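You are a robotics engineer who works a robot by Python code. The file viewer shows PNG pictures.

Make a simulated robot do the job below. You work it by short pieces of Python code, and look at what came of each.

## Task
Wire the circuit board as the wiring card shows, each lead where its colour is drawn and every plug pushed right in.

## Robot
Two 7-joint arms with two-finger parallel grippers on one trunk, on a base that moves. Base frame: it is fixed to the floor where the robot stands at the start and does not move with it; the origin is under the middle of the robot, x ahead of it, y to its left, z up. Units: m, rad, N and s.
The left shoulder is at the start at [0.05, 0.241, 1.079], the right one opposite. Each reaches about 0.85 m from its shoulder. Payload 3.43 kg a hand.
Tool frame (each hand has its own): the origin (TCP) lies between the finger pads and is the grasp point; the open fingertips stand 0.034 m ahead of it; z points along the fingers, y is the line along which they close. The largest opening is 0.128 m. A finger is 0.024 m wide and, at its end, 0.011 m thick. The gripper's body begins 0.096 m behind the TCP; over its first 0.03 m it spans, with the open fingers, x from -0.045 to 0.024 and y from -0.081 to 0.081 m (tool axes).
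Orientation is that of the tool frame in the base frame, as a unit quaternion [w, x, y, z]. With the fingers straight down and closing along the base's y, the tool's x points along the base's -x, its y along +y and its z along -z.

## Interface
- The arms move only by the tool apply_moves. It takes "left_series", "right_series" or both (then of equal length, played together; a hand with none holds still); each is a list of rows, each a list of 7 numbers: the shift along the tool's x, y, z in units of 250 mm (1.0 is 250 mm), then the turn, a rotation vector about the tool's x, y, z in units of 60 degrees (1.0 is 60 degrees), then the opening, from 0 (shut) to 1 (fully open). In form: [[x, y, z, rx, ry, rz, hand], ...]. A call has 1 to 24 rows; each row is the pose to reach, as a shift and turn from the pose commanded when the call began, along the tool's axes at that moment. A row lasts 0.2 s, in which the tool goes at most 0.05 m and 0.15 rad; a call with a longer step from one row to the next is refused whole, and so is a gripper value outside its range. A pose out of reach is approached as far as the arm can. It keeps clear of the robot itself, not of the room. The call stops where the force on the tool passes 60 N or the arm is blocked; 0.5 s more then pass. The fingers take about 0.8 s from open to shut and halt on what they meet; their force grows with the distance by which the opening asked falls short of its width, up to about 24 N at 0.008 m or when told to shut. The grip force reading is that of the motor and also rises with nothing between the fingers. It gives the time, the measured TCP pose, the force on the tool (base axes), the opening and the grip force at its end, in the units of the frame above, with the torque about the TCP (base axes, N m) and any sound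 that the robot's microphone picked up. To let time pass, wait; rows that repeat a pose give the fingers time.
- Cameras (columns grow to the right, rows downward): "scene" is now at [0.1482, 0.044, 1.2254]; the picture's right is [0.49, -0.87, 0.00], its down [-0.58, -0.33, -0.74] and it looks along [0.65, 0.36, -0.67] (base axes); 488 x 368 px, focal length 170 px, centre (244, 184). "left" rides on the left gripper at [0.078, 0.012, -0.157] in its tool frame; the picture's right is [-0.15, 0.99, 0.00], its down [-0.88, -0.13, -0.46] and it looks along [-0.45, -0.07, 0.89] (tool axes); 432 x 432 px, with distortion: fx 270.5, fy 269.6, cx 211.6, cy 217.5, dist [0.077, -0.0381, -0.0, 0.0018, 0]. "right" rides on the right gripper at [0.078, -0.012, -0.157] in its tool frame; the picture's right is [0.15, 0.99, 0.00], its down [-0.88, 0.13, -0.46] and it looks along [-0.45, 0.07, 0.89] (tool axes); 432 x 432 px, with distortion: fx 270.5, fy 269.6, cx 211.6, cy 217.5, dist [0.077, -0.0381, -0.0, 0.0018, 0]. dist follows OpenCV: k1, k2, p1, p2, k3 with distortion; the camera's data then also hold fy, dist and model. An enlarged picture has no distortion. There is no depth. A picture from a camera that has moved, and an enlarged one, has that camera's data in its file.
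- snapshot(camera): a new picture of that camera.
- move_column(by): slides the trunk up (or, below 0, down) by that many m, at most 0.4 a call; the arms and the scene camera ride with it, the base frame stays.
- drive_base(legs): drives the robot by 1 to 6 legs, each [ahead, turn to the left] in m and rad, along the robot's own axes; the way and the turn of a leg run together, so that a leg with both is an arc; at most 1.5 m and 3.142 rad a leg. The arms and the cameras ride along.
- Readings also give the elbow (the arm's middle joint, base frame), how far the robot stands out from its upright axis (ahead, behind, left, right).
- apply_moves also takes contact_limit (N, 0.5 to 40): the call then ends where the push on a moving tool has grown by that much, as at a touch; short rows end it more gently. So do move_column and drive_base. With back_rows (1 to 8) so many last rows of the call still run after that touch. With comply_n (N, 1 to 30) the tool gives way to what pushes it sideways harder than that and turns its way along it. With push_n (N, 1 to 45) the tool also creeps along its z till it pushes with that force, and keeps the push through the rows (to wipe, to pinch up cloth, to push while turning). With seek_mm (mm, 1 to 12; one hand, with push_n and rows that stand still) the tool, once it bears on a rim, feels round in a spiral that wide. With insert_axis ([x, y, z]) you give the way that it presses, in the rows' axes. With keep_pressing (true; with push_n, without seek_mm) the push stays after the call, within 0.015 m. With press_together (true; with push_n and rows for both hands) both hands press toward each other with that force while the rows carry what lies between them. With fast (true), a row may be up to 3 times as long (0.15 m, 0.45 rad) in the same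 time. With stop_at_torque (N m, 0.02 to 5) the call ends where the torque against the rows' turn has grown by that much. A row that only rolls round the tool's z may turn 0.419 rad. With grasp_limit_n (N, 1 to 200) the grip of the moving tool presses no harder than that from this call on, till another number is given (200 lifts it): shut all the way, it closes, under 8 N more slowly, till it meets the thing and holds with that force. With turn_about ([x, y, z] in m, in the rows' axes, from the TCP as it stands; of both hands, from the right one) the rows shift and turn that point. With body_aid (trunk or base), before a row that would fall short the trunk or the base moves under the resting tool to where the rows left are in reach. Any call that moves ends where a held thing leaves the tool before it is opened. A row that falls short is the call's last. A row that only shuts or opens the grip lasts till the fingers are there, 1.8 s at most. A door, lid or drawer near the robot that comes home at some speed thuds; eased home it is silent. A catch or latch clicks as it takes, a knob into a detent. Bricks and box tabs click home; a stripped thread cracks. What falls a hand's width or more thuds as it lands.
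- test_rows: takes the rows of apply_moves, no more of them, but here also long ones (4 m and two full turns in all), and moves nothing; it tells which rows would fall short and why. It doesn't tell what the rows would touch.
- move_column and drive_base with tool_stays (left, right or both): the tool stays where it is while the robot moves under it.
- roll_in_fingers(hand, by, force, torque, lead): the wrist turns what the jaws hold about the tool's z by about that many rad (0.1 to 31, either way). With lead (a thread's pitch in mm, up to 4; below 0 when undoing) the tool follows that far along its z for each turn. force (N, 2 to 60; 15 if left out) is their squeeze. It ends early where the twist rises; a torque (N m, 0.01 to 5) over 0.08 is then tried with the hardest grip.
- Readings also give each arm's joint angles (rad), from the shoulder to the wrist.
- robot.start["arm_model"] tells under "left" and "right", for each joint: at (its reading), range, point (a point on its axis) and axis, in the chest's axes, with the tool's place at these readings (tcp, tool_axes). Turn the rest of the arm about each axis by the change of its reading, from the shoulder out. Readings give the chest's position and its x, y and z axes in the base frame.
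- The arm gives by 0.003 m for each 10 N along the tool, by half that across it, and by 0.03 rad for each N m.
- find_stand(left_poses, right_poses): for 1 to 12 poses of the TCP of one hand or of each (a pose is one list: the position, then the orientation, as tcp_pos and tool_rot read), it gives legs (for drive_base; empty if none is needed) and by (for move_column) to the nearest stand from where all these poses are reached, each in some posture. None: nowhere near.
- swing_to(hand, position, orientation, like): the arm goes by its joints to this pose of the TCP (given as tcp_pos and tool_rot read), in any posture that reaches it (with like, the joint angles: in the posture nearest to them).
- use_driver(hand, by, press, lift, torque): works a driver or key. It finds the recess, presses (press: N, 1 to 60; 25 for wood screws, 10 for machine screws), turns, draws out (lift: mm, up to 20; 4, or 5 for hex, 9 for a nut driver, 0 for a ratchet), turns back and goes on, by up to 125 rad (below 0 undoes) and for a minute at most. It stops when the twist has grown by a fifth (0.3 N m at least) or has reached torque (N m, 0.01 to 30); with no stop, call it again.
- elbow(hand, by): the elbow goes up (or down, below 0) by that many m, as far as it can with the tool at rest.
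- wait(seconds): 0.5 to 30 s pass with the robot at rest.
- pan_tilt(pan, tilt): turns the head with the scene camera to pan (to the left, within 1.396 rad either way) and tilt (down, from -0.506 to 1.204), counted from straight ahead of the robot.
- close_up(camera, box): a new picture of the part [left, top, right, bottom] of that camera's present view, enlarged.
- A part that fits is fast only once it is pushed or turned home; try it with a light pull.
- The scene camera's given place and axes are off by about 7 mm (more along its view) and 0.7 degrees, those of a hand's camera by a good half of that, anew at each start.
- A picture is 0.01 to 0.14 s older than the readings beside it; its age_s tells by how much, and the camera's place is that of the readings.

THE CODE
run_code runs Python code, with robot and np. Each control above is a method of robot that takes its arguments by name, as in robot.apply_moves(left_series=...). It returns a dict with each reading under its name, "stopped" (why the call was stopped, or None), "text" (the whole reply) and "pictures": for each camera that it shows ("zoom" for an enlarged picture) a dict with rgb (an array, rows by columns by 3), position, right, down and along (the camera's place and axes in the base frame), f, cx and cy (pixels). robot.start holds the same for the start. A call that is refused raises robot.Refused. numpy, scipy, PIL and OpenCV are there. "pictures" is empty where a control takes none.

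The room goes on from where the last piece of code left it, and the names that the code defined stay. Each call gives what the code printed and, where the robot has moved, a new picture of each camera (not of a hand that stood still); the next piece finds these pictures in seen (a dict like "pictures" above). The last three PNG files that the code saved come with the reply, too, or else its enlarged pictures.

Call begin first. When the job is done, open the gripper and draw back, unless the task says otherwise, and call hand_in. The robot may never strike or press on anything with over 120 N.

Request:
begin()

```text
The code runs in /workdir/runs/start0.
time: 0.0
left_tcp_pos: [0.3396, 0.3798, 1.0932]
left_tool_rot: [0.0, -0.001, 1.0, -0.001]
left_ft_force: [-0.2, -0.2, -0.8]
left_moment: [0.02, 0.03, -0.01]
left_width: 0.128
left_grasp_force: 0.1
left_joint angles: [0.0, 2.18, 0.412, 1.815, 2.271, -1.751, 0.443]
left_elbow: [0.0659, 0.4913, 1.262]
right_tcp_pos: [0.4396, 0.0035, 1.075]
right_tool_rot: [0.0, 0.0, 1.0, 0.0]
right_ft_force: [0.3, 0.7, -0.9]
right_moment: [0.01, 0.0, -0.01]
right_width: 0.1279
right_grasp_force: 0.1
right_joint angles: [1.906, 0.093, -1.262, 1.26, -1.333, 1.984, -1.871]
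right_elbow: [0.3416, -0.2529, 1.1858]
trunk travel left (down, up): [-0.25, 0.151]
robot x, y, heading: [0.0004, 0.0012, -0.001]
stands out: [0.485, 0.28, 0.564, 0.319]
chest position: [-0.0004, -0.0007, 1.078]
chest axes: [[1.0, 0.0, 0.0], [0.0, 1.0, 0.0], [0.0, 0.0, 1.0]]
head pan, tilt: [0.511, 0.733]
at 0 s; pictures: scene, right, left
```

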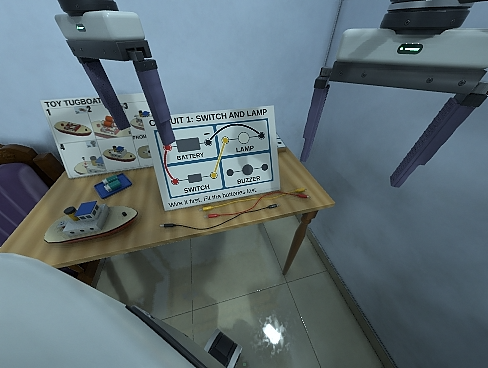

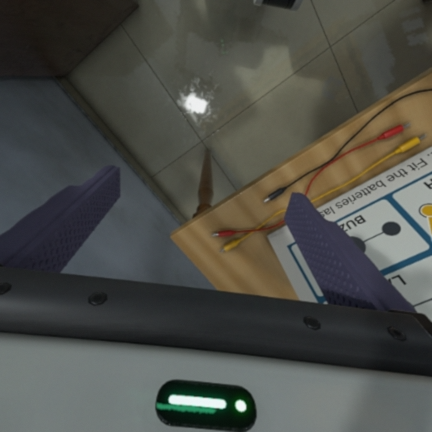

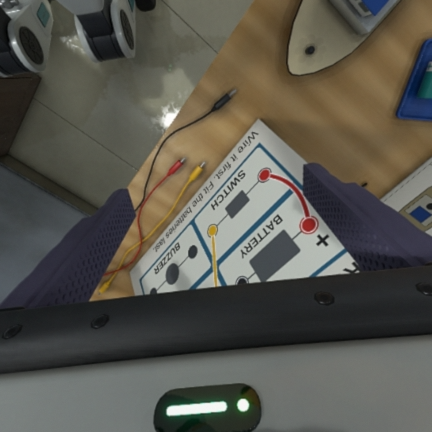

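```python
print(robot.start.keys())
for k,v in robot.start.items():
    if k not in('pictures','text'): print(k,v)
for k,v in robot.start['pictures'].items():
    print(k,{a:b for a,b in v.items() if a!='rgb'})
r=robot.close_up(camera='scene',box=[140,90,320,240])
print(r['text'])
r=robot.close_up(camera='scene',box=[20,80,200,250])
r=robot.close_up(camera='scene',box=[240,120,340,230])
```

```text
dict_keys(['stopped', 'text', 'time', 'left_tcp_pos', 'left_tool_rot', 'left_ft_force', 'left_moment', 'left_width', 'left_grasp_force', 'left_joint angles', 'left_elbow', 'right_tcp_pos', 'right_tool_rot', 'right_ft_force', 'right_moment', 'right_width', 'right_grasp_force', 'right_joint angles', 'right_elbow', 'trunk travel left (down, up)', 'robot x, y, heading', 'stands out', 'chest position', 'chest axes', 'head pan, tilt', 'pictures', 'arm_model'])
stopped None
time 0.0
left_tcp_pos [0.3396, 0.3798, 1.0932]
left_tool_rot [0.0, -0.001, 1.0, -0.001]
left_ft_force [-0.2, -0.2, -0.8]
left_moment [0.02, 0.03, -0.01]
left_width 0.128
left_grasp_force 0.1
left_joint angles [0.0, 2.18, 0.412, 1.815, 2.271, -1.751, 0.443]
left_elbow [0.0659, 0.4913, 1.262]
right_tcp_pos [0.4396, 0.0035, 1.075]
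right_tool_rot [0.0, 0.0, 1.0, 0.0]
right_ft_force [0.3, 0.7, -0.9]
right_moment [0.01, 0.0, -0.01]
right_width 0.1279
right_grasp_force 0.1
right_joint angles [1.906, 0.093, -1.262, 1.26, -1.333, 1.984, -1.871]
right_elbow [0.3416, -0.2529, 1.1858]
trunk travel left (down, up) [-0.25, 0.151]
robot x, y, heading [0.0004, 0.0012, -0.001]
stands out [0.485, 0.28, 0.564, 0.319]
chest position [-0.0004, -0.0007, 1.078]
chest axes [[1.0, 0.0, 0.0], [0.0, 1.0, 0.0], [0.0, 0.0, 1.0]]
head pan, tilt [0.511, 0.733]
arm_model {'left': {'at': [-0.00017, 2.17922, 0.4112, 1.81497, 2.27085, -1.75109, 0.44262], 'range': [[-1.15192, 2.96706], [-0.40143, 2.56563], [-2.56563, 2.56563], [0.03491, 2.51327], [-2.86234, 2.86234], [-2.00713, 2.00713], [-3.00197, 3.00197]], 'point': [[0.05, 0.1767, 0.0], [0.05, 0.2411, 0.0], [0.05, 0.3175, 0.0532], [0.0684, 0.4909, 0.1838], [0.1582, 0.4654, 0.2137], [0.3397, 0.3797, 0.2504], [0.3397, 0.3797, 0.1954]], 'axis': [[0.0, -1.0, 0.0], [1.0, 0.0, -0.0002], [-0.0001, -0.8205, -0.5716], [0.3996, 0.524, -0.7522], [-0.8895, 0.4201, -0.1799], [-0.427, -0.9043, -0.0002], [-0.0007, 0.0001, 1.0]], 'slides': [False, False, False, False, False, False, False], 'tcp': [0.3398, 0.3797, 0.0144], 'tool_axes': [[-1.0, -0.0015, -0.0007], [-0.0015, 1.0, -0.0001], [0.0007, -0.0001, -1.0]]}, 'right': {'at': [1.9059, 0.09233, -1.261, 1.26048, -1.33413, 1.98374, -1.87064], 'range': [[-1.15192, 2.96706], [-0.40143, 2.56563], [-2.56563, 2.56563], [0.03491, 2.51327], [-2.86234, 2.86234], [-2.00713, 2.00713], [-3.00197, 3.00197]], 'point': [[0.05, -0.1768, 0.0], [0.05, -0.2412, 0.0], [0.1375, -0.2497, 0.0305], [0.3412, -0.2508, 0.1079], [0.3852, -0.1743, 0.1507], [0.4403, 0.0042, 0.2326], [0.4404, 0.0042, 0.1776]], 'axis': [[0.0, -1.0, 0.0], [0.3289, 0.0, -0.9444], [0.9404, -0.0922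, 0.3275], [-0.3398, -0.3035, 0.8902], [0.2706, 0.8749, 0.4016], [-0.9553, 0.2956, -0.0004], [0.0005, 0.0001, -1.0]], 'slides': [False, False, False, False, False, False, False], 'tcp': [0.4405, 0.0042, -0.0034], 'tool_axes': [[-1.0, 0.0002, -0.0005], [0.0002, 1.0, 0.0001], [0.0005, 0.0001, -1.0]]}}
scene {'position': array([0.1482, 0.044 , 1.2254]), 'right': array([ 0.4901, -0.8717,  0.    ]), 'down': array([-0.583 , -0.3278, -0.7434]), 'along': array([ 0.648 ,  0.3643, -0.6689]), 'f': 169.8, 'cx': 244.0, 'cy': 184.0, 'age_s': 0.074}
right {'position': array([ 0.363 , -0.0069,  1.2321]), 'right': array([-1.463e-01,  9.893e-01,  4.000e-04]), 'down': array([0.8805, 0.1299, 0.4559]), 'along': array([ 0.451,  0.067, -0.89 ]), 'f': 270.5, 'cx': 211.6, 'cy': 217.5, 'fy': 269.6, 'dist': array([ 0.077 , -0.0381, -0.    ,  0.0018,  0.    ]), 'model': 'radial', 'age_s': 0.076}
left {'position': array([0.2629, 0.3906, 1.2491]), 'right': array([ 0.1466,  0.9892, -0.0013]), 'down': array([ 0.8797, -0.1297,  0.4573]), 'along': array([ 0.4522, -0.0681, -0.8893]), 'f': 270.5, 'cx': 211.6, 'cy': 217.5, 'fy': 269.6, 'dist': array([ 0.077 , -0.0381, -0.    ,  0.0018,  0.    ]), 'model': 'radial', 'age_s': 0.098}
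2.45 times; it has an f, cx and cy of its own
at 0 s; pictures: 002_zoom.png, 003_zoom.png, 004_zoom.png
```

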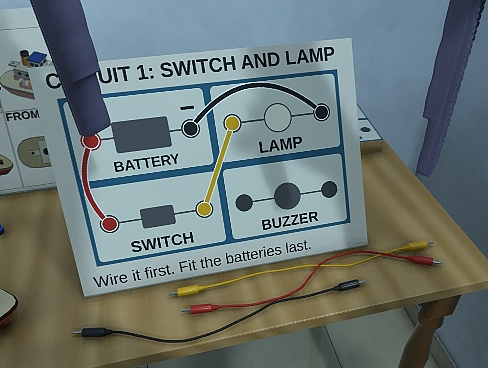

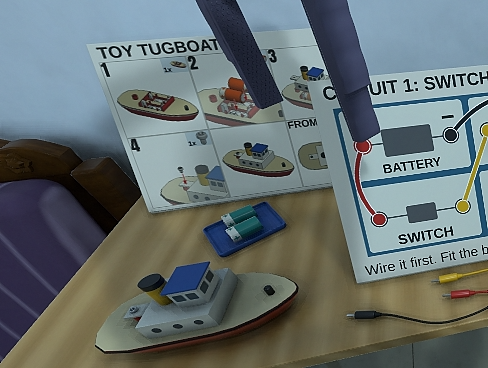

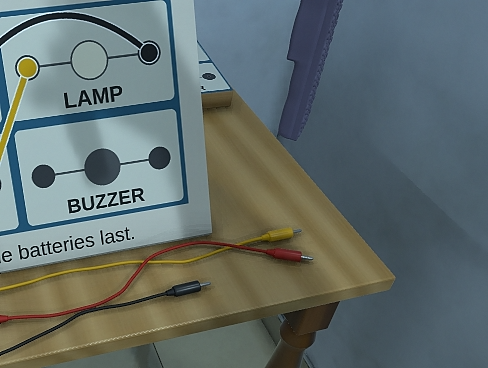

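```python
import cv2, time
from PIL import Image
from scipy.spatial.transform import Rotation as Rot
np.set_printoptions(precision=4,suppress=True,linewidth=150)
def ray(p,u,v):
    if 'dist' in p and p['dist'] is not None and np.any(p['dist']):
        K=np.array([[p['f'],0,p['cx']],[0,p.get('fy',p['f']),p['cy']],[0,0,1]])
        x,y=cv2.undistortPoints(np.array([[[u,v]]],float),K,np.array(p['dist'],float))[0,0]
    else:
        x=(u-p['cx'])/p['f'];y=(v-p['cy'])/p.get('fy',p['f'])
    d=np.array(p['along'])+x*np.array(p['right'])+y*np.array(p['down'])
    return np.array(p['position'],float),d/np.linalg.norm(d)
def onz(p,u,v,z):
    o,d=ray(p,u,v); return o+d*(z-o[2])/d[2]
def tri(*obs):
    A=np.zeros((3,3));b=np.zeros(3);rs=[]
    for p,u,v in obs:
        o,d=ray(p,u,v);M=np.eye(3)-np.outer(d,d);A+=M;b+=M@o;rs.append((o,M))
    X=np.linalg.solve(A,b)
    return X,[round(float(np.linalg.norm(M@(X-o))),4) for o,M in rs]
def proj(p,X):
    d=np.array(X,float)-p['position']
    c=np.array([d@p['right'],d@p['down'],d@p['along']])
    x,y=c[0]/c[2],c[1]/c[2]
    if 'dist' in p and p['dist'] is not None and np.any(p['dist']):
        k1,k2,p1,p2,k3=p['dist'];r2=x*x+y*y;s=1+k1*r2+k2*r2**2+k3*r2**3
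        x,y=x*s+2*p1*x*y+p2*(r2+2*x*x),y*s+p1*(r2+2*y*y)+2*p2*x*y
    return np.array([p['cx']+p['f']*x,p['cy']+p.get('fy',p['f'])*y])
S0=robot.start['pictures']
s,rr,ll=S0['scene'],S0['right'],S0['left']
print('black plug L',tri((s,168,225),(ll,224,99)))
print('black plug R',tri((s,272,206),(rr,275,194)))
print('red plug L',tri((s,213,215),(ll,177,165),(rr,392,131)))
print('yel plug L',tri((s,209,208),(ll,196,173),(rr,408,145)))
print('red plug R',tri((s,301,195),(rr,226,235)))
print('yel plug R',tri((s,299,191),(rr,232,245)))
print('table corner',tri((s,335,204),(rr,171,236)))
print('card BL',tri((s,165,211),(ll,259,118)))
print('card BR',tri((s,279,190),(rr,267,237)))
print('batt+',tri((s,168,148),(ll,309,225)))
print('switch red',tri((s,175,181),(ll,264,175)))
for n,(u,v) in dict(cardTL=(150,114),cardTR=(274,105),board=(285,150),tbl2=(1,265),tbl3=(60,165)).items():
    print(n,onz(s,u,v,0.75))
```

```text
black plug L (array([0.299, 0.404, 0.774]), [0.0025, 0.0025])
black plug R (array([0.5345, 0.143 , 0.7693]), [0.0071, 0.0071])
red plug L (array([0.4005, 0.3044, 0.7613]), [0.0086, 0.0065, 0.0065])
yel plug L (array([0.4188, 0.3367, 0.7629]), [0.0065, 0.0052, 0.0043])
red plug R (array([0.6299, 0.0683, 0.7768]), [0.0075, 0.0075])
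yel plug R (array([0.6548, 0.0832, 0.7703]), [0.0054, 0.0054])
table corner (array([ 0.6458, -0.0425,  0.7777]), [0.0028, 0.0028])
card BL (array([0.3352, 0.458 , 0.7719]), [0.0016, 0.0016])
card BR (array([0.6323, 0.1531, 0.76  ]), [0.0066, 0.0066])
batt+ (array([0.4434, 0.4858, 0.9511]), [0.0008, 0.0008])
switch red (array([0.4029, 0.4481, 0.8596]), [0.0013, 0.0013])
cardTL [0.9575 1.3321 0.75  ]
cardTR [1.6285 0.5779 0.75  ]
board [0.9555 0.2446 0.75  ]
tbl2 [-0.0058  0.72    0.75  ]
tbl3 [0.296  1.1361 0.75  ]
at 0 s; pictures: none, as the robot has not moved
```

```python
def save(p,name,scale=1):
    im=Image.fromarray(p['rgb'] if isinstance(p,dict) else p)
    if scale!=1: im=im.resize((int(im.width*scale),int(im.height*scale)),Image.LANCZOS)
    im.save(name)
P={}
ims=[]
for pan,tilt in[(-1.2,0.6),(-0.4,0.6),(1.3,0.6),(0.5,0.4)]:
    r=robot.pan_tilt(pan=pan,tilt=tilt)
    p=r['pictures'].get('scene') or robot.snapshot(camera='scene')['pictures']['scene']
    P[(pan,tilt)]=p;ims.append(p['rgb'])
save(np.vstack([np.hstack(ims[:2]),np.hstack(ims[2:])]),'room.png',1.5)
print(r['text'])
```

```text
time: 7.3
left_tcp_pos: [0.3396, 0.3798, 1.0932]
left_tool_rot: [0.0, -0.001, 1.0, -0.001]
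left_ft_force: [-0.8, -0.4, -1.2]
left_moment: [0.0, 0.03, 0.01]
left_width: 0.128
left_grasp_force: 0.0
left_joint angles: [0.0, 2.18, 0.412, 1.815, 2.271, -1.751, 0.443]
left_elbow: [0.0659, 0.4913, 1.262]
right_tcp_pos: [0.4396, 0.0035, 1.075]
right_tool_rot: [0.0, 0.0, 1.0, 0.0]
right_ft_force: [-0.4, 0.0, 0.1]
right_moment: [0.02, -0.02, 0.0]
right_width: 0.1279
right_grasp_force: 0.1
right_joint angles: [1.906, 0.093, -1.262, 1.26, -1.333, 1.984, -1.871]
right_elbow: [0.3416, -0.2529, 1.1858]
trunk travel left (down, up): [-0.25, 0.151]
robot x, y, heading: [0.0004, 0.0012, -0.001]
stands out: [0.485, 0.28, 0.564, 0.319]
chest position: [-0.0004, -0.0007, 1.078]
chest axes: [[1.0, 0.0, 0.0], [0.0, 1.0, 0.0], [0.0, 0.0, 1.0]]
head pan, tilt: [0.499, 0.4]
at 7 s; pictures: scene, room.png
```

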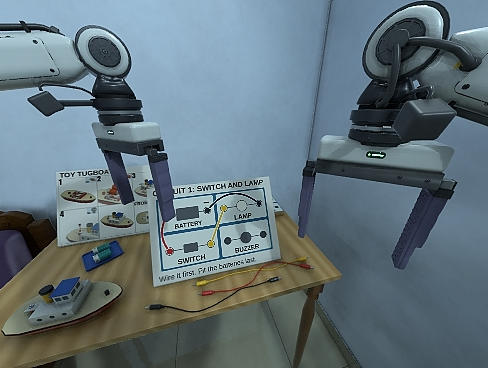

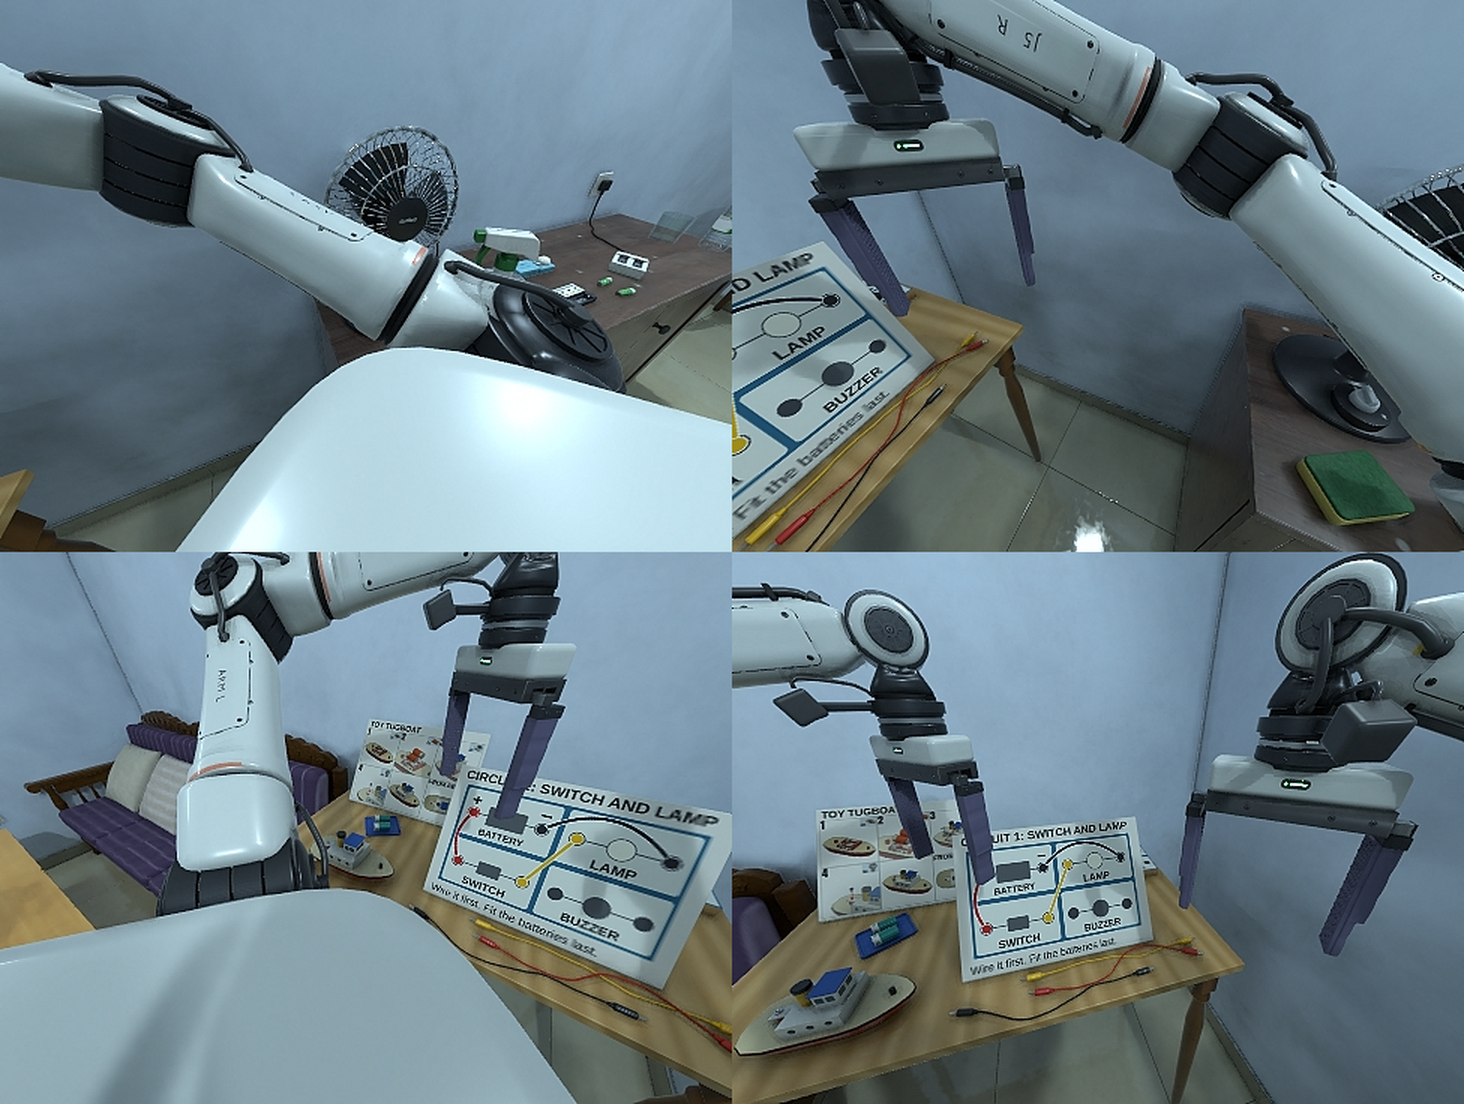

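```python
r=robot.move_column(by=0.15)
r=robot.pan_tilt(pan=0.5,tilt=0.7)
print(r['text'])
p=robot.snapshot(camera='scene')['pictures']['scene']; P['hi']=p
save(p,'a.png',3)
q=P[(-0.4,0.6)]
save(q,'b.png',3)
```

```text
time: 11.0
left_tcp_pos: [0.3388, 0.3797, 1.2433]
left_tool_rot: [0.0, -0.001, 1.0, -0.001]
left_ft_force: [-1.0, 0.7, 0.8]
left_moment: [0.0, 0.01, -0.01]
left_width: 0.128
left_grasp_force: 0.1
left_joint angles: [0.0, 2.18, 0.412, 1.813, 2.272, -1.752, 0.442]
left_elbow: [0.0659, 0.4927, 1.4139]
right_tcp_pos: [0.4398, 0.0036, 1.2252]
right_tool_rot: [0.0, 0.0, 1.0, 0.0]
right_ft_force: [-0.4, 0.1, -0.3]
right_moment: [0.02, 0.02, 0.0]
right_width: 0.1279
right_grasp_force: 0.0
right_joint angles: [1.908, 0.093, -1.26, 1.258, -1.333, 1.984, -1.871]
right_elbow: [0.3422, -0.2491, 1.3373]
trunk travel left (down, up): [-0.4, 0.001]
robot x, y, heading: [0.0004, 0.0012, -0.001]
stands out: [0.485, 0.28, 0.564, 0.319]
chest position: [0.0006, 0.0004, 1.2283]
chest axes: [[1.0, 0.0, 0.0], [0.0, 1.0, 0.0], [0.0, 0.0, 1.0]]
head pan, tilt: [0.499, 0.702]
at 11 s; pictures: scene, right, left, a.png, b.png
```

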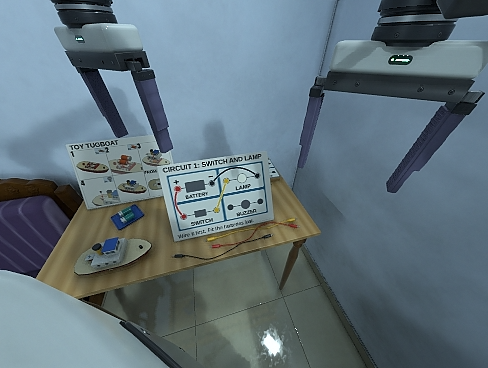

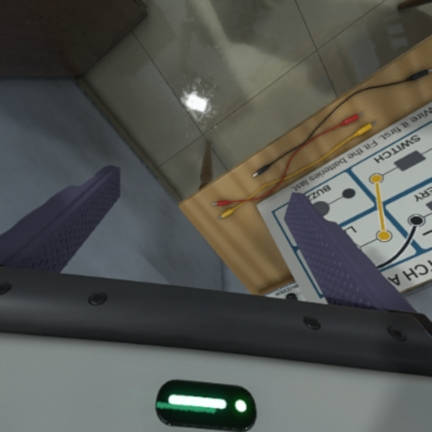

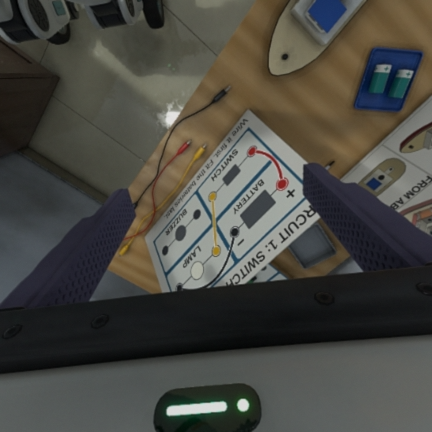

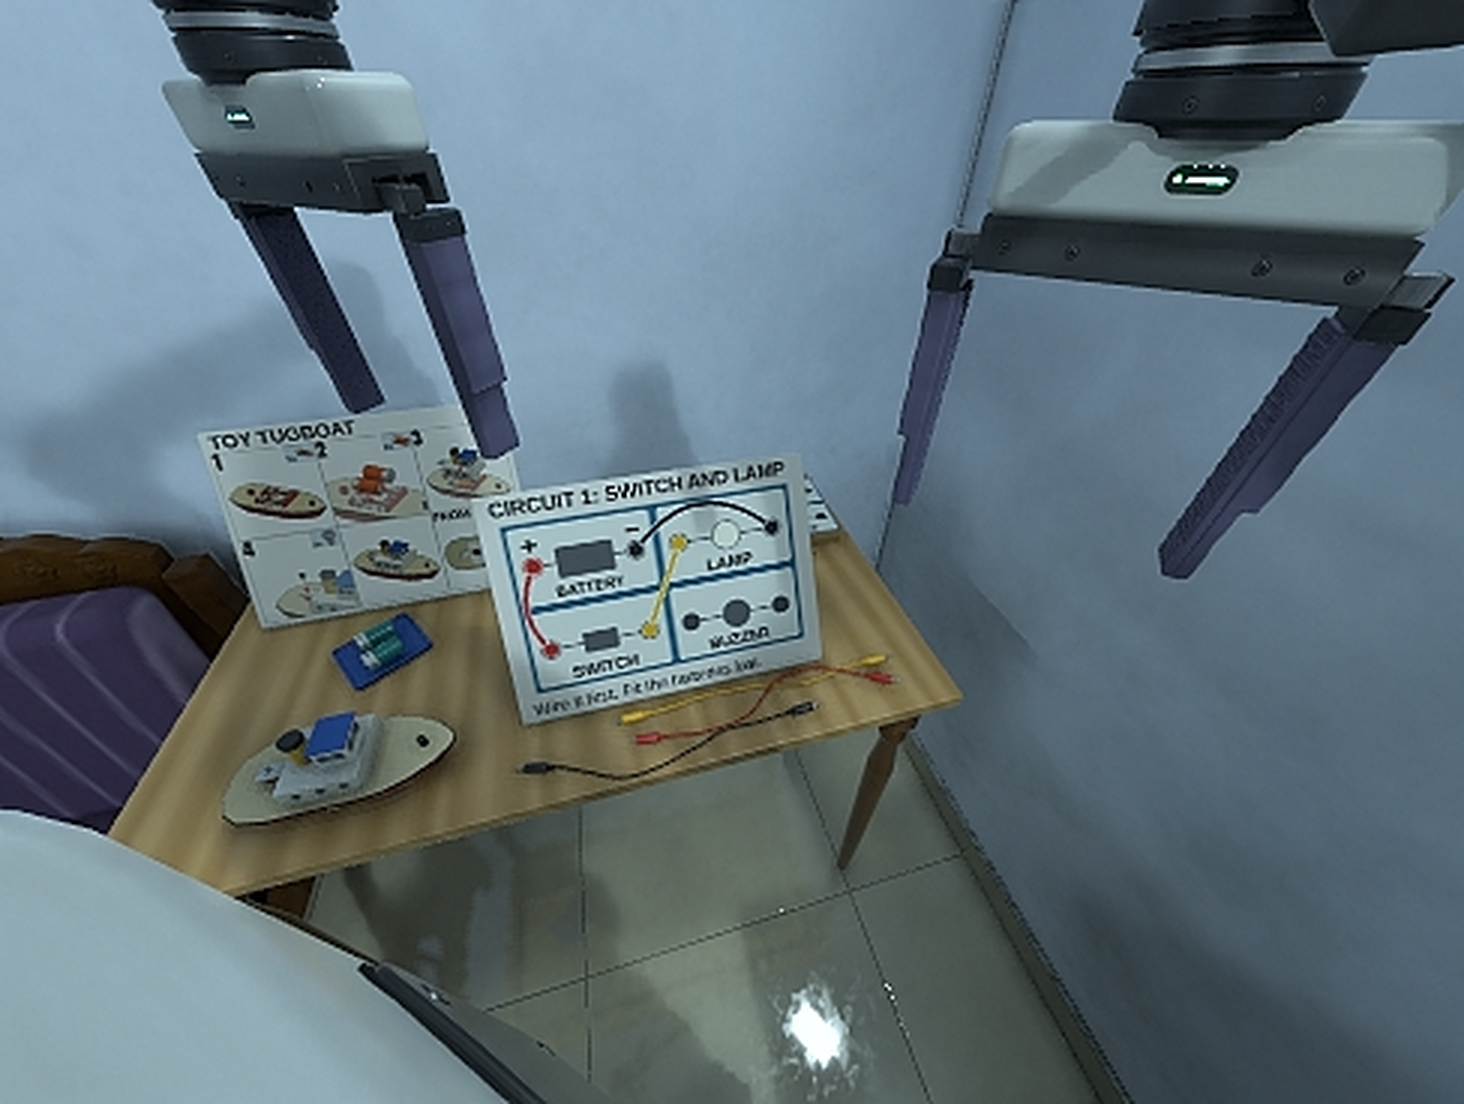

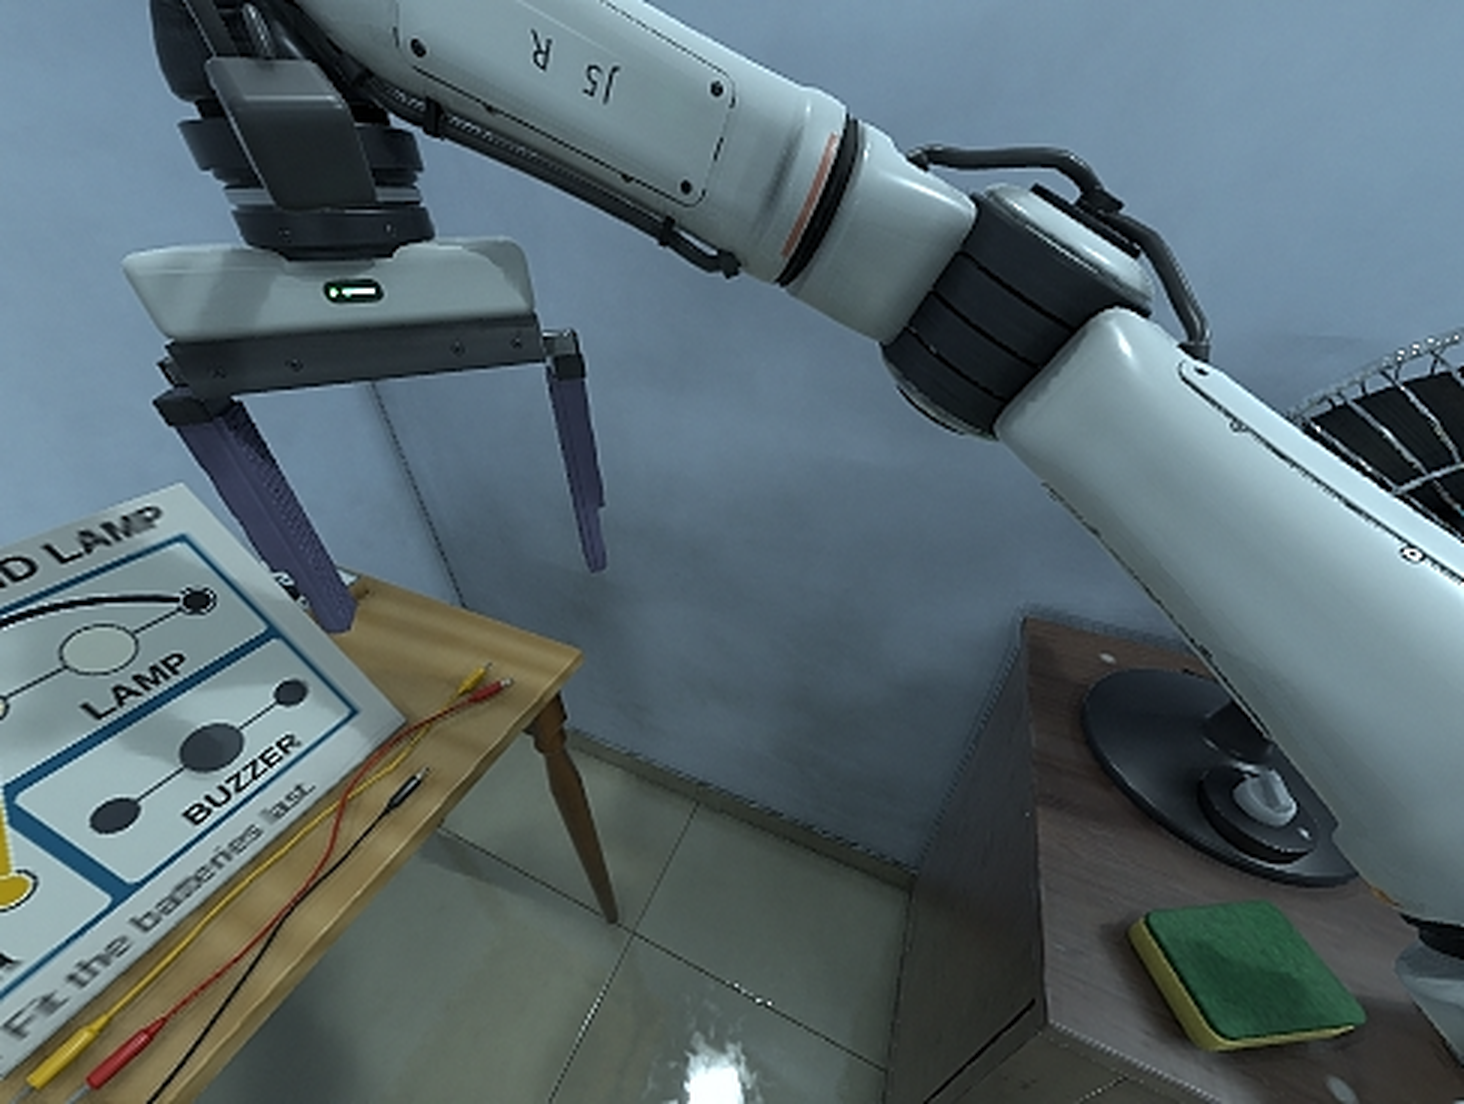

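```python
h=P['hi'];q=P[(-0.4,0.6)]
R1,L1=seen['right'],seen['left']
ZT=0.765
c=onz(h,962/3,697/3,ZT);f=onz(h,230/3,892/3,ZT);b=onz(h,845/3,532/3,ZT);l1=onz(h,108/3,833/3,ZT);l2=onz(h,247/3,600/3,ZT)
print(c,f,b,l1,l2)
print('front dir',np.degrees(np.arctan2(*(c-f)[[1,0]])),'side',np.degrees(np.arctan2(*(b-c)[[1,0]])),np.degrees(np.arctan2(*(l2-l1)[[1,0]])))
print('corner',tri((rr,171,236),(R1,179,204),(h,962/3,697/3),(s,335,204),(q,582/3,655/3)))
print('card TL',tri((h,473/3,497/3),(P[(0.5,0.4)],(952-732)/1.5,(829-552)/1.5),(P[(1.3,0.6)],462/1.5,(762-552)/1.5)))
print('card TR',tri((h,802/3,452/3),(s,274,105),(q,182/3,484/3)))
print('wall floor',onz(h,1110/3,1100/3,0),onz(h,915/3,765/3,0),onz(q,905/3,890/3,0),onz(q,575/3,750/3,0))
print('sideboard floor corner',onz(q,905/3,890/3,0),onz(q,885/3,1100/3,0), onz(R1,78,78,0),onz(R1,148,8,0))
for z in(0.75,0.8,0.85,0.9): print(z,onz(q,1025/3,617/3,z),onz(q,1045/3,1022/3,z))
print('leg foot',onz(h,843/3,872/3,0),onz(q,613/3,922/3,0))
ims=[]
for pan,tilt in[(-0.6,1.2),(0.7,1.2),(1.39,0.9),(-1.39,0.3)]:
    r=robot.pan_tilt(pan=pan,tilt=tilt)
    p=r['pictures'].get('scene') or robot.snapshot(camera='scene')['pictures']['scene']
    P[(pan,tilt)]=p;ims.append(p['rgb'])
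save(np.vstack([np.hstack(ims[:2]),np.hstack(ims[2:])]),'room.png',1.5)
```

```text
[ 0.6648 -0.0408  0.765 ] [0.0553 0.5867 0.765 ] [0.9451 0.2254 0.765 ] [0.0194 0.7729 0.765 ] [0.2883 1.0441 0.765 ]
front dir -45.83406309165726 side 43.520708918919084 45.240130055632214
corner (array([ 0.6484, -0.0421,  0.7754]), [0.0037, 0.003, 0.0066, 0.002, 0.0037])
card TL (array([0.4373, 0.5449, 1.0472]), [0.0036, 0.0039, 0.0041])
card TR (array([0.7329, 0.2554, 1.0341]), [0.0026, 0.0034, 0.0057])
wall floor [ 0.5406 -0.5368  0.    ] [ 1.0146 -0.0694  0.    ] [ 0.4707 -0.5803  0.    ] [1.1042 0.0289 0.    ]
sideboard floor corner [ 0.4707 -0.5803  0.    ] [ 0.2277 -0.3448  0.    ] [ 0.4628 -0.5909  0.    ] [ 0.1665 -0.2934  0.    ]
0.75 [ 0.4982 -0.6361  0.75  ] [ 0.172  -0.2886  0.75  ]
0.8 [ 0.4632 -0.5746  0.8   ] [ 0.1706 -0.2628  0.8   ]
0.85 [ 0.4283 -0.5132  0.85  ] [ 0.1691 -0.237   0.85  ]
0.9 [ 0.3934 -0.4518  0.9   ] [ 0.1676 -0.2112  0.9   ]
leg foot [0.6629 0.0193 0.    ] [0.6601 0.0194 0.    ]
at 19 s; pictures: scene, room.png
```

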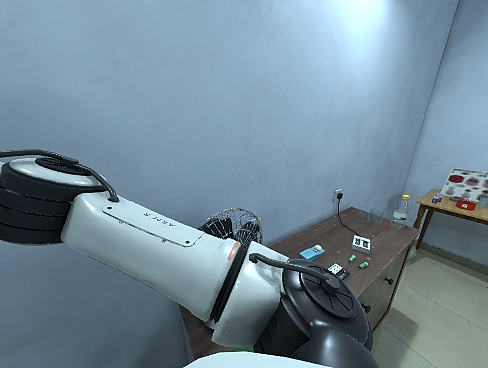

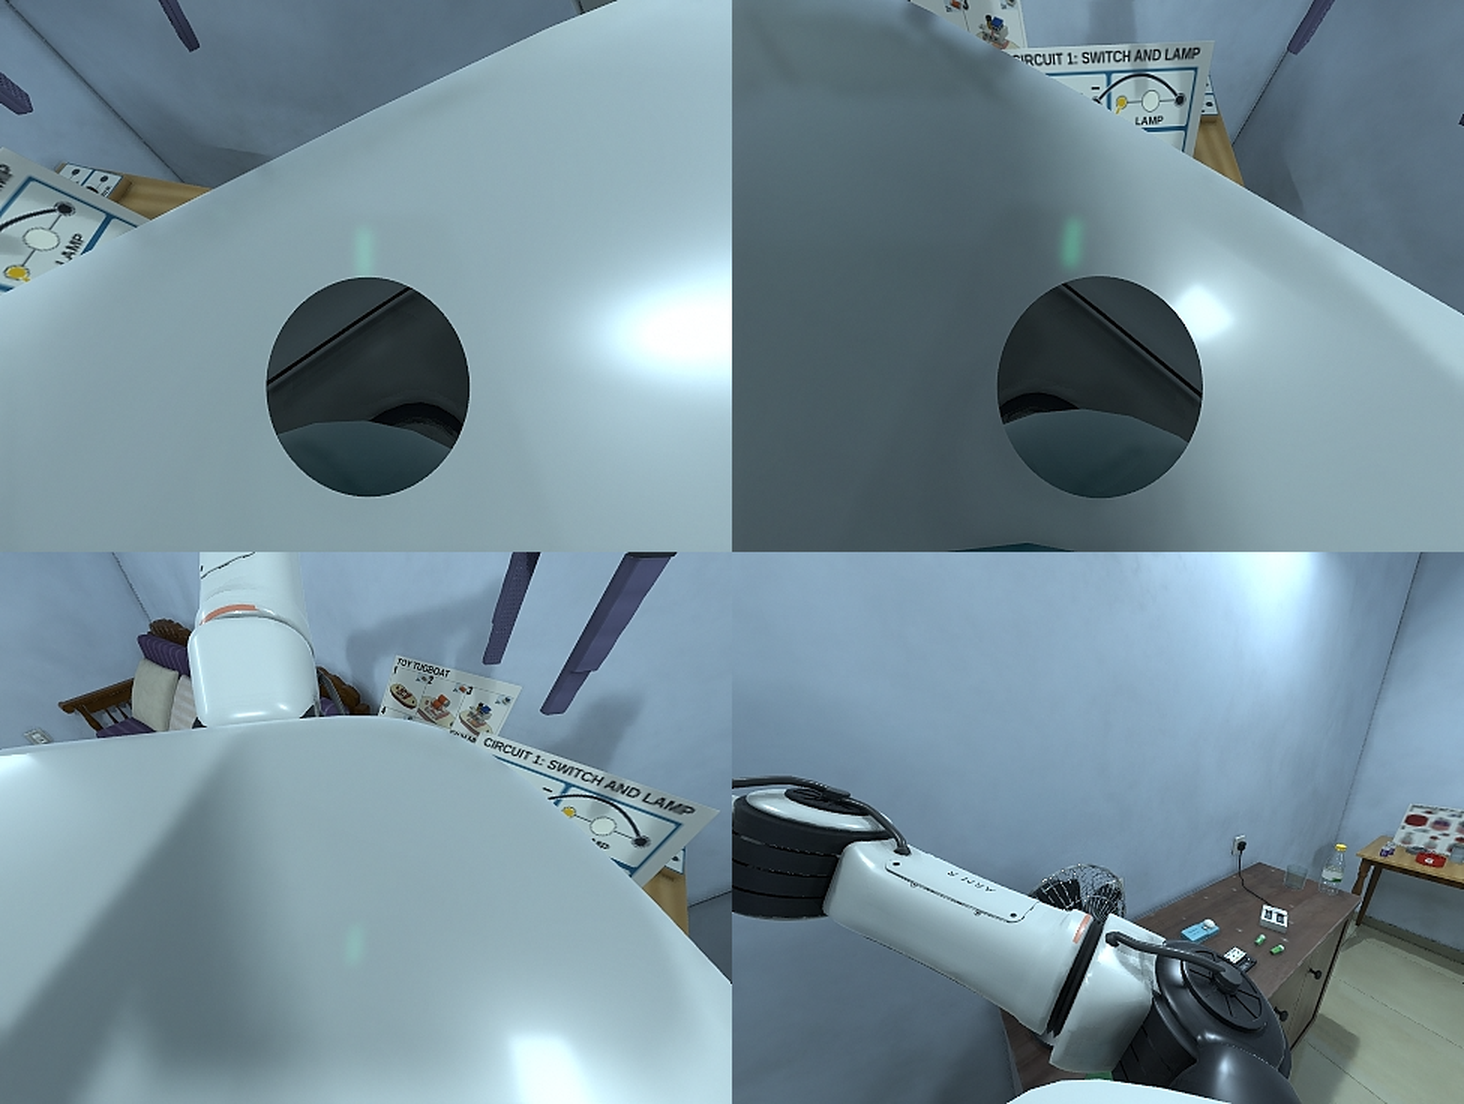

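```python
TH=np.radians(44.3)
RT=Rot.from_euler('z',TH).as_matrix()
def W(x,y,z): return RT@np.array([x,y,z],float)
def T(p): return RT.T@np.array(p,float)
def q2R(q): return Rot.from_quat([q[1],q[2],q[3],q[0]]).as_matrix()
def R2q(R):
    x,y,z,w=Rot.from_matrix(R).as_quat(); return [float(w),float(x),float(y),float(z)]
DOWN=np.diag([-1.,1,-1])
def ori(yaw=0,pitch=0,roll=0):
    # table frame; yaw about z, pitch>0 points the fingers ahead, roll about the tool z (deg)
    return RT@Rot.from_euler('z',yaw,degrees=True).as_matrix()@Rot.from_euler('y',-pitch,degrees=True).as_matrix()@DOWN@Rot.from_euler('z',roll,degrees=True).as_matrix()
last={'r':r}
grip={'left':1.0,'right':1.0}
def upd(r):
    last['r']=r; return r
def pose(hand):
    r=last['r']; return np.array(r[hand+'_tcp_pos']),q2R(r[hand+'_tool_rot'])
def mkrows(hand,p,R,g=None,step=0.04,astep=0.12,n=None):
    p0,R0=pose(hand)
    if R is None:R=R0
    d=R0.T@(np.array(p)-p0);rv=Rot.from_matrix(R0.T@R).as_rotvec()
    if n is None:n=max(1,int(np.ceil(max(np.linalg.norm(d)/step,np.linalg.norm(rv)/astep))))
    g=grip[hand] if g is None else g
    return [[*map(float,d*k/n/0.25),*map(float,rv*k/n/(np.pi/3)),float(g)] for k in range(1,n+1)]
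def rep(r,hand):
    print(hand,'T',T(r[hand+'_tcp_pos']),'F',T(r[hand+'_ft_force']).round(1),'w',r[hand+'_width'],'gf',r[hand+'_grasp_force'],'elb',T(r[hand+'_elbow']).round(3),'q',r[hand+'_joint angles'],'stop',r['stopped'])
def go(hand,p,R=None,g=None,step=0.04,astep=0.12,quiet=False,**kw):
    if g is not None: grip[hand]=g
    if R is None: R=pose(hand)[1]
    while True:
        rows=mkrows(hand,p,R,None,step,astep)
        more=len(rows)>24
        r=upd(robot.apply_moves(**{hand+'_series':rows[:24]},**kw))
        if not more or r['stopped']: break
    if not quiet: rep(r,hand)
    p1,R1_=pose(hand)
    e=np.linalg.norm(p1-p);ea=np.linalg.norm(Rot.from_matrix(R1_.T@R).as_rotvec())
    if e>0.004 or ea>0.03: print('  OFF by',round(e,4),round(ea,3))
    return r
def test(hand,p,R):
    rows=mkrows(hand,p,R,n=8)
    print(robot.test_rows(**{hand+'_series':rows})['text'])
print(T(pose('right')[0]),T(pose('left')[0]))
test('right',W(0.55,-0.3,1.25),ori(0,20))
test('left',[0.36,0.33,1.24],RT.T@ori(30,-35))
```

```text
[ 0.3173 -0.3046  1.2253] [0.5076 0.0346 1.2426]
right hand would fall short: row 5, 6, 7, 8 (row 5: the arm would meet the robot's body; short by 0.01 m and 0.035 rad; no clear posture reaches the last pose from here; it does with the base 0.2 m ahead and 0.0 to the left; it does with the tool turned by [0.367, -0.367, 0.0] rad about the base axes; with body_aid the robot looks for a place from which the rows are in reach)
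every row is in reach
at 19 s; pictures: scene
```

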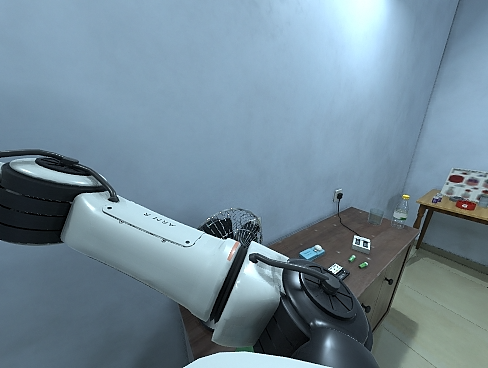

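```python
upd(robot.pan_tilt(pan=0.7,tilt=0.7))
r=go('left',np.array([0.36,0.33,1.24]),RT.T@ori(30,-35))
P['base']=r['pictures']['left']; save(P['base'],'a.png',2.5)
test('left',W(0.62,-0.1,1.25),ori(-20,15))
test('left',W(0.70,-0.1,1.25),ori(-20,15))
```

```text
left T [ 0.4875 -0.0158  1.2397] F [-0.1 -0.9 -0.7] w 0.128 gf 0.1 elb [0.438 0.191 1.424] q [-0.517, 2.393, 0.504, 1.361, 2.716, -2.002, 0.827] stop None
Traceback (most recent call last):
  File "code7", line 4, in <module>
    P['base']=r['pictures']['left']; save(P['base'],'a.png',2.5)
              ~~~~~~~~~~~~~^^^^^^^^
KeyError: 'left'
at 23 s; pictures: scene, left
```

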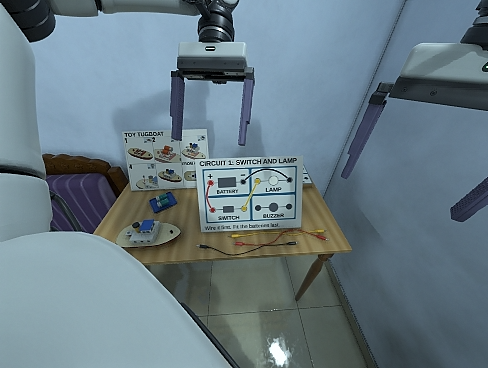

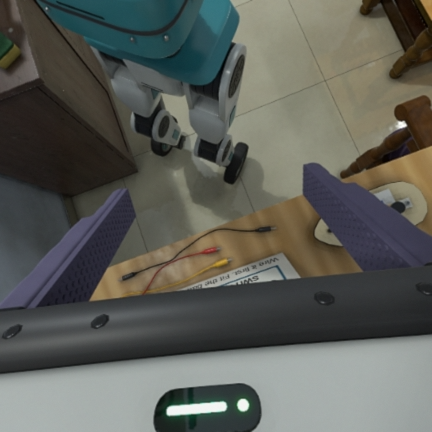

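```python
P['base']=seen['left']
def snap(c): return robot.snapshot(camera=c)['pictures'][c]
def zoom(c,box): return robot.close_up(camera=c,box=[int(round(b)) for b in box])['pictures']['zoom']
test('left',W(0.62,-0.1,1.25),ori(-20,15))
test('left',W(0.70,-0.05,1.25),ori(-20,15))
print(T(onz(P['base'],232,180,0.05)),T(onz(P['base'],158,152,0.05)))
```

```text
every row is in reach
every row is in reach
[0.1676 0.1166 0.05  ] [-0.1246 -0.1903  0.05  ]
at 23 s; pictures: scene
```

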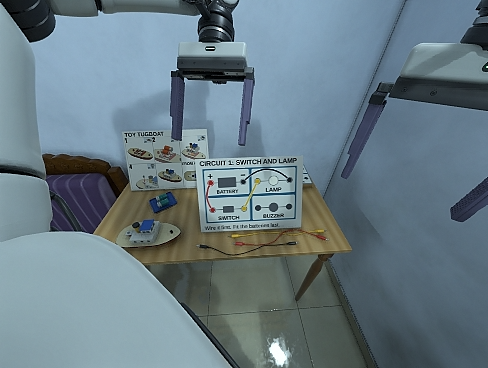

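```python
r=go('left',W(0.70,-0.05,1.25),ori(-20,15))
P['b1']=snap('left'); save(P['b1'],'a.png',2.5)
test('left',W(0.80,-0.1,1.22),ori(-20,20))
```

```text
left T [ 0.7007 -0.0493  1.2497] F [-0.3 -0.  -0.5] w 0.128 gf 0.1 elb [0.441 0.187 1.423] q [-0.541, 2.395, 0.581, 1.161, 2.122, -1.494, 0.522] stop None
every row is in reach
at 25 s; pictures: scene, left, a.png
```

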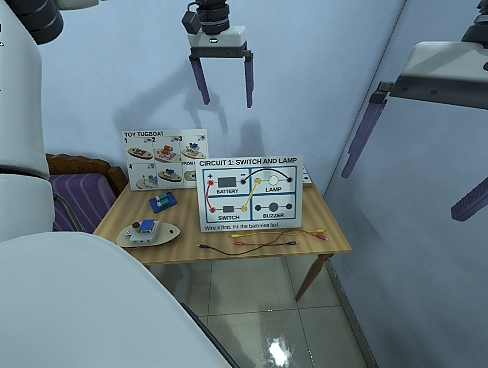

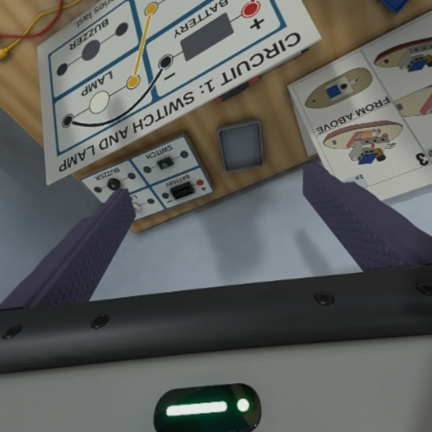

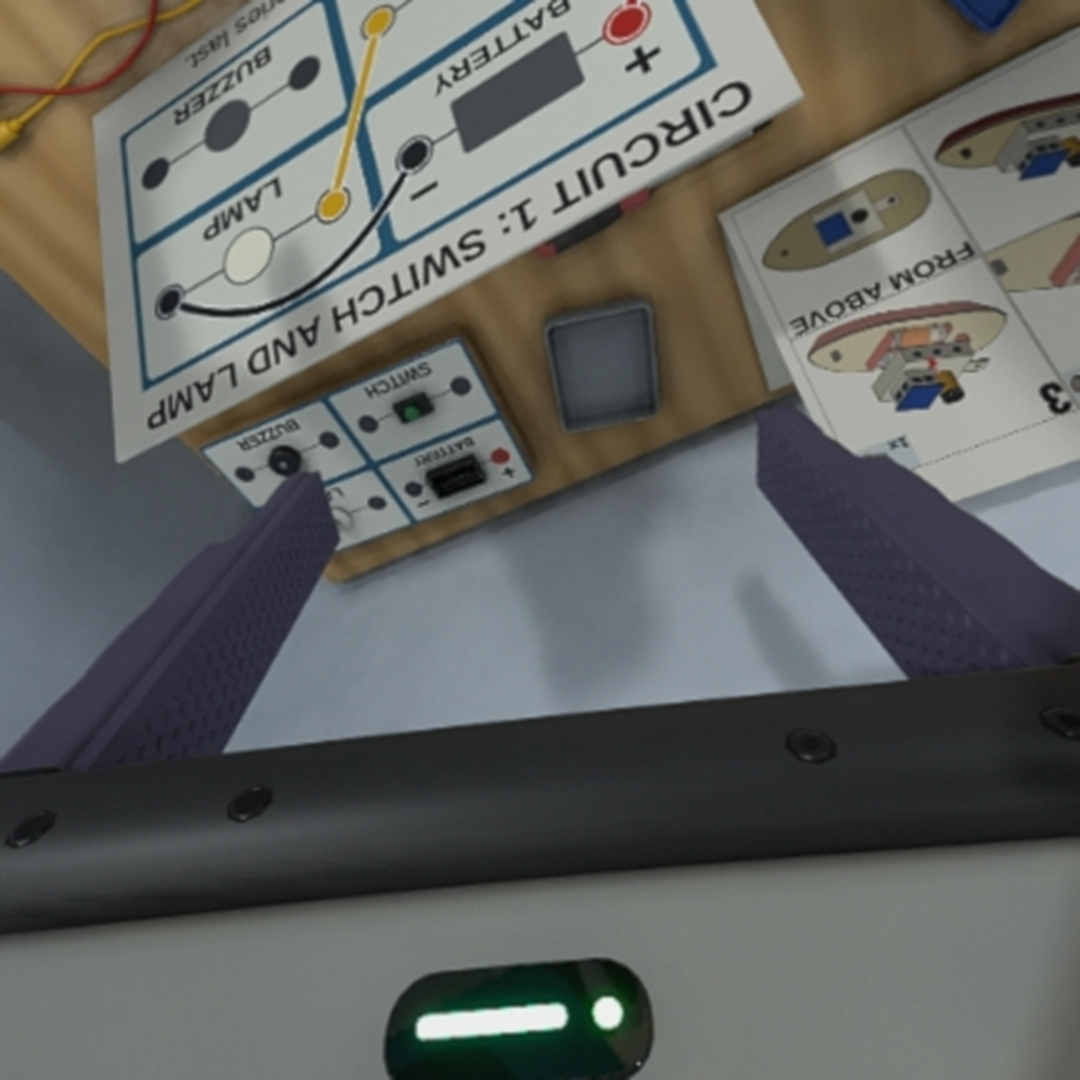

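```python
b1=P['b1']
for n,(u,v) in dict(bFL=(460,338),bFR=(202,450),bBL=(532,480),plus=(500,456),minus=(414,489),swL=(461,386),swR=(368,424),lampL=(377,503)).items():
    print(n,T(onz(b1,u/2.5,v/2.5,0.795)))
for n,(u,v) in dict(tblBR=(335,582),tblB=(760,402),tray1=(548,322),tray2=(658,415),tugBR=(722,215),cardBR=(95,120)).items():
    print(n,T(onz(b1,u/2.5,v/2.5,0.77)))
r=go('left',W(0.80,-0.12,1.2),ori(-35,15))
P['b2']=snap('left'); save(P['b2'],'a.png',2.5)
```

```text
bFL [ 0.8188 -0.1654  0.795 ]
bFR [ 0.7966 -0.4552  0.795 ]
bBL [ 0.9925 -0.183   0.795 ]
plus [ 0.9485 -0.1976  0.795 ]
minus [ 0.9404 -0.2996  0.795 ]
swL [ 0.8602 -0.1902  0.795 ]
swR [ 0.8513 -0.2929  0.795 ]
lampL [ 0.9366 -0.3454  0.795 ]
tblBR [ 1.0283 -0.4816  0.77  ]
tblB [1.0375 0.0593 0.77  ]
tray1 [ 0.8547 -0.0923  0.77  ]
tray2 [ 1.     -0.0373  0.77  ]
tugBR [0.844  0.0774 0.77  ]
cardBR [ 0.5537 -0.3208  0.77  ]
left T [ 0.7812 -0.1097  1.2078] F [0.6 0.1 0.1] w 0.128 gf 0.0 elb [0.489 0.07  1.334] q [-1.152, 2.567, 1.391, 0.438, 1.66, -1.642, 0.051] stop None
  OFF by 0.0228 0.042
at 27 s; pictures: scene, left, a.png
```

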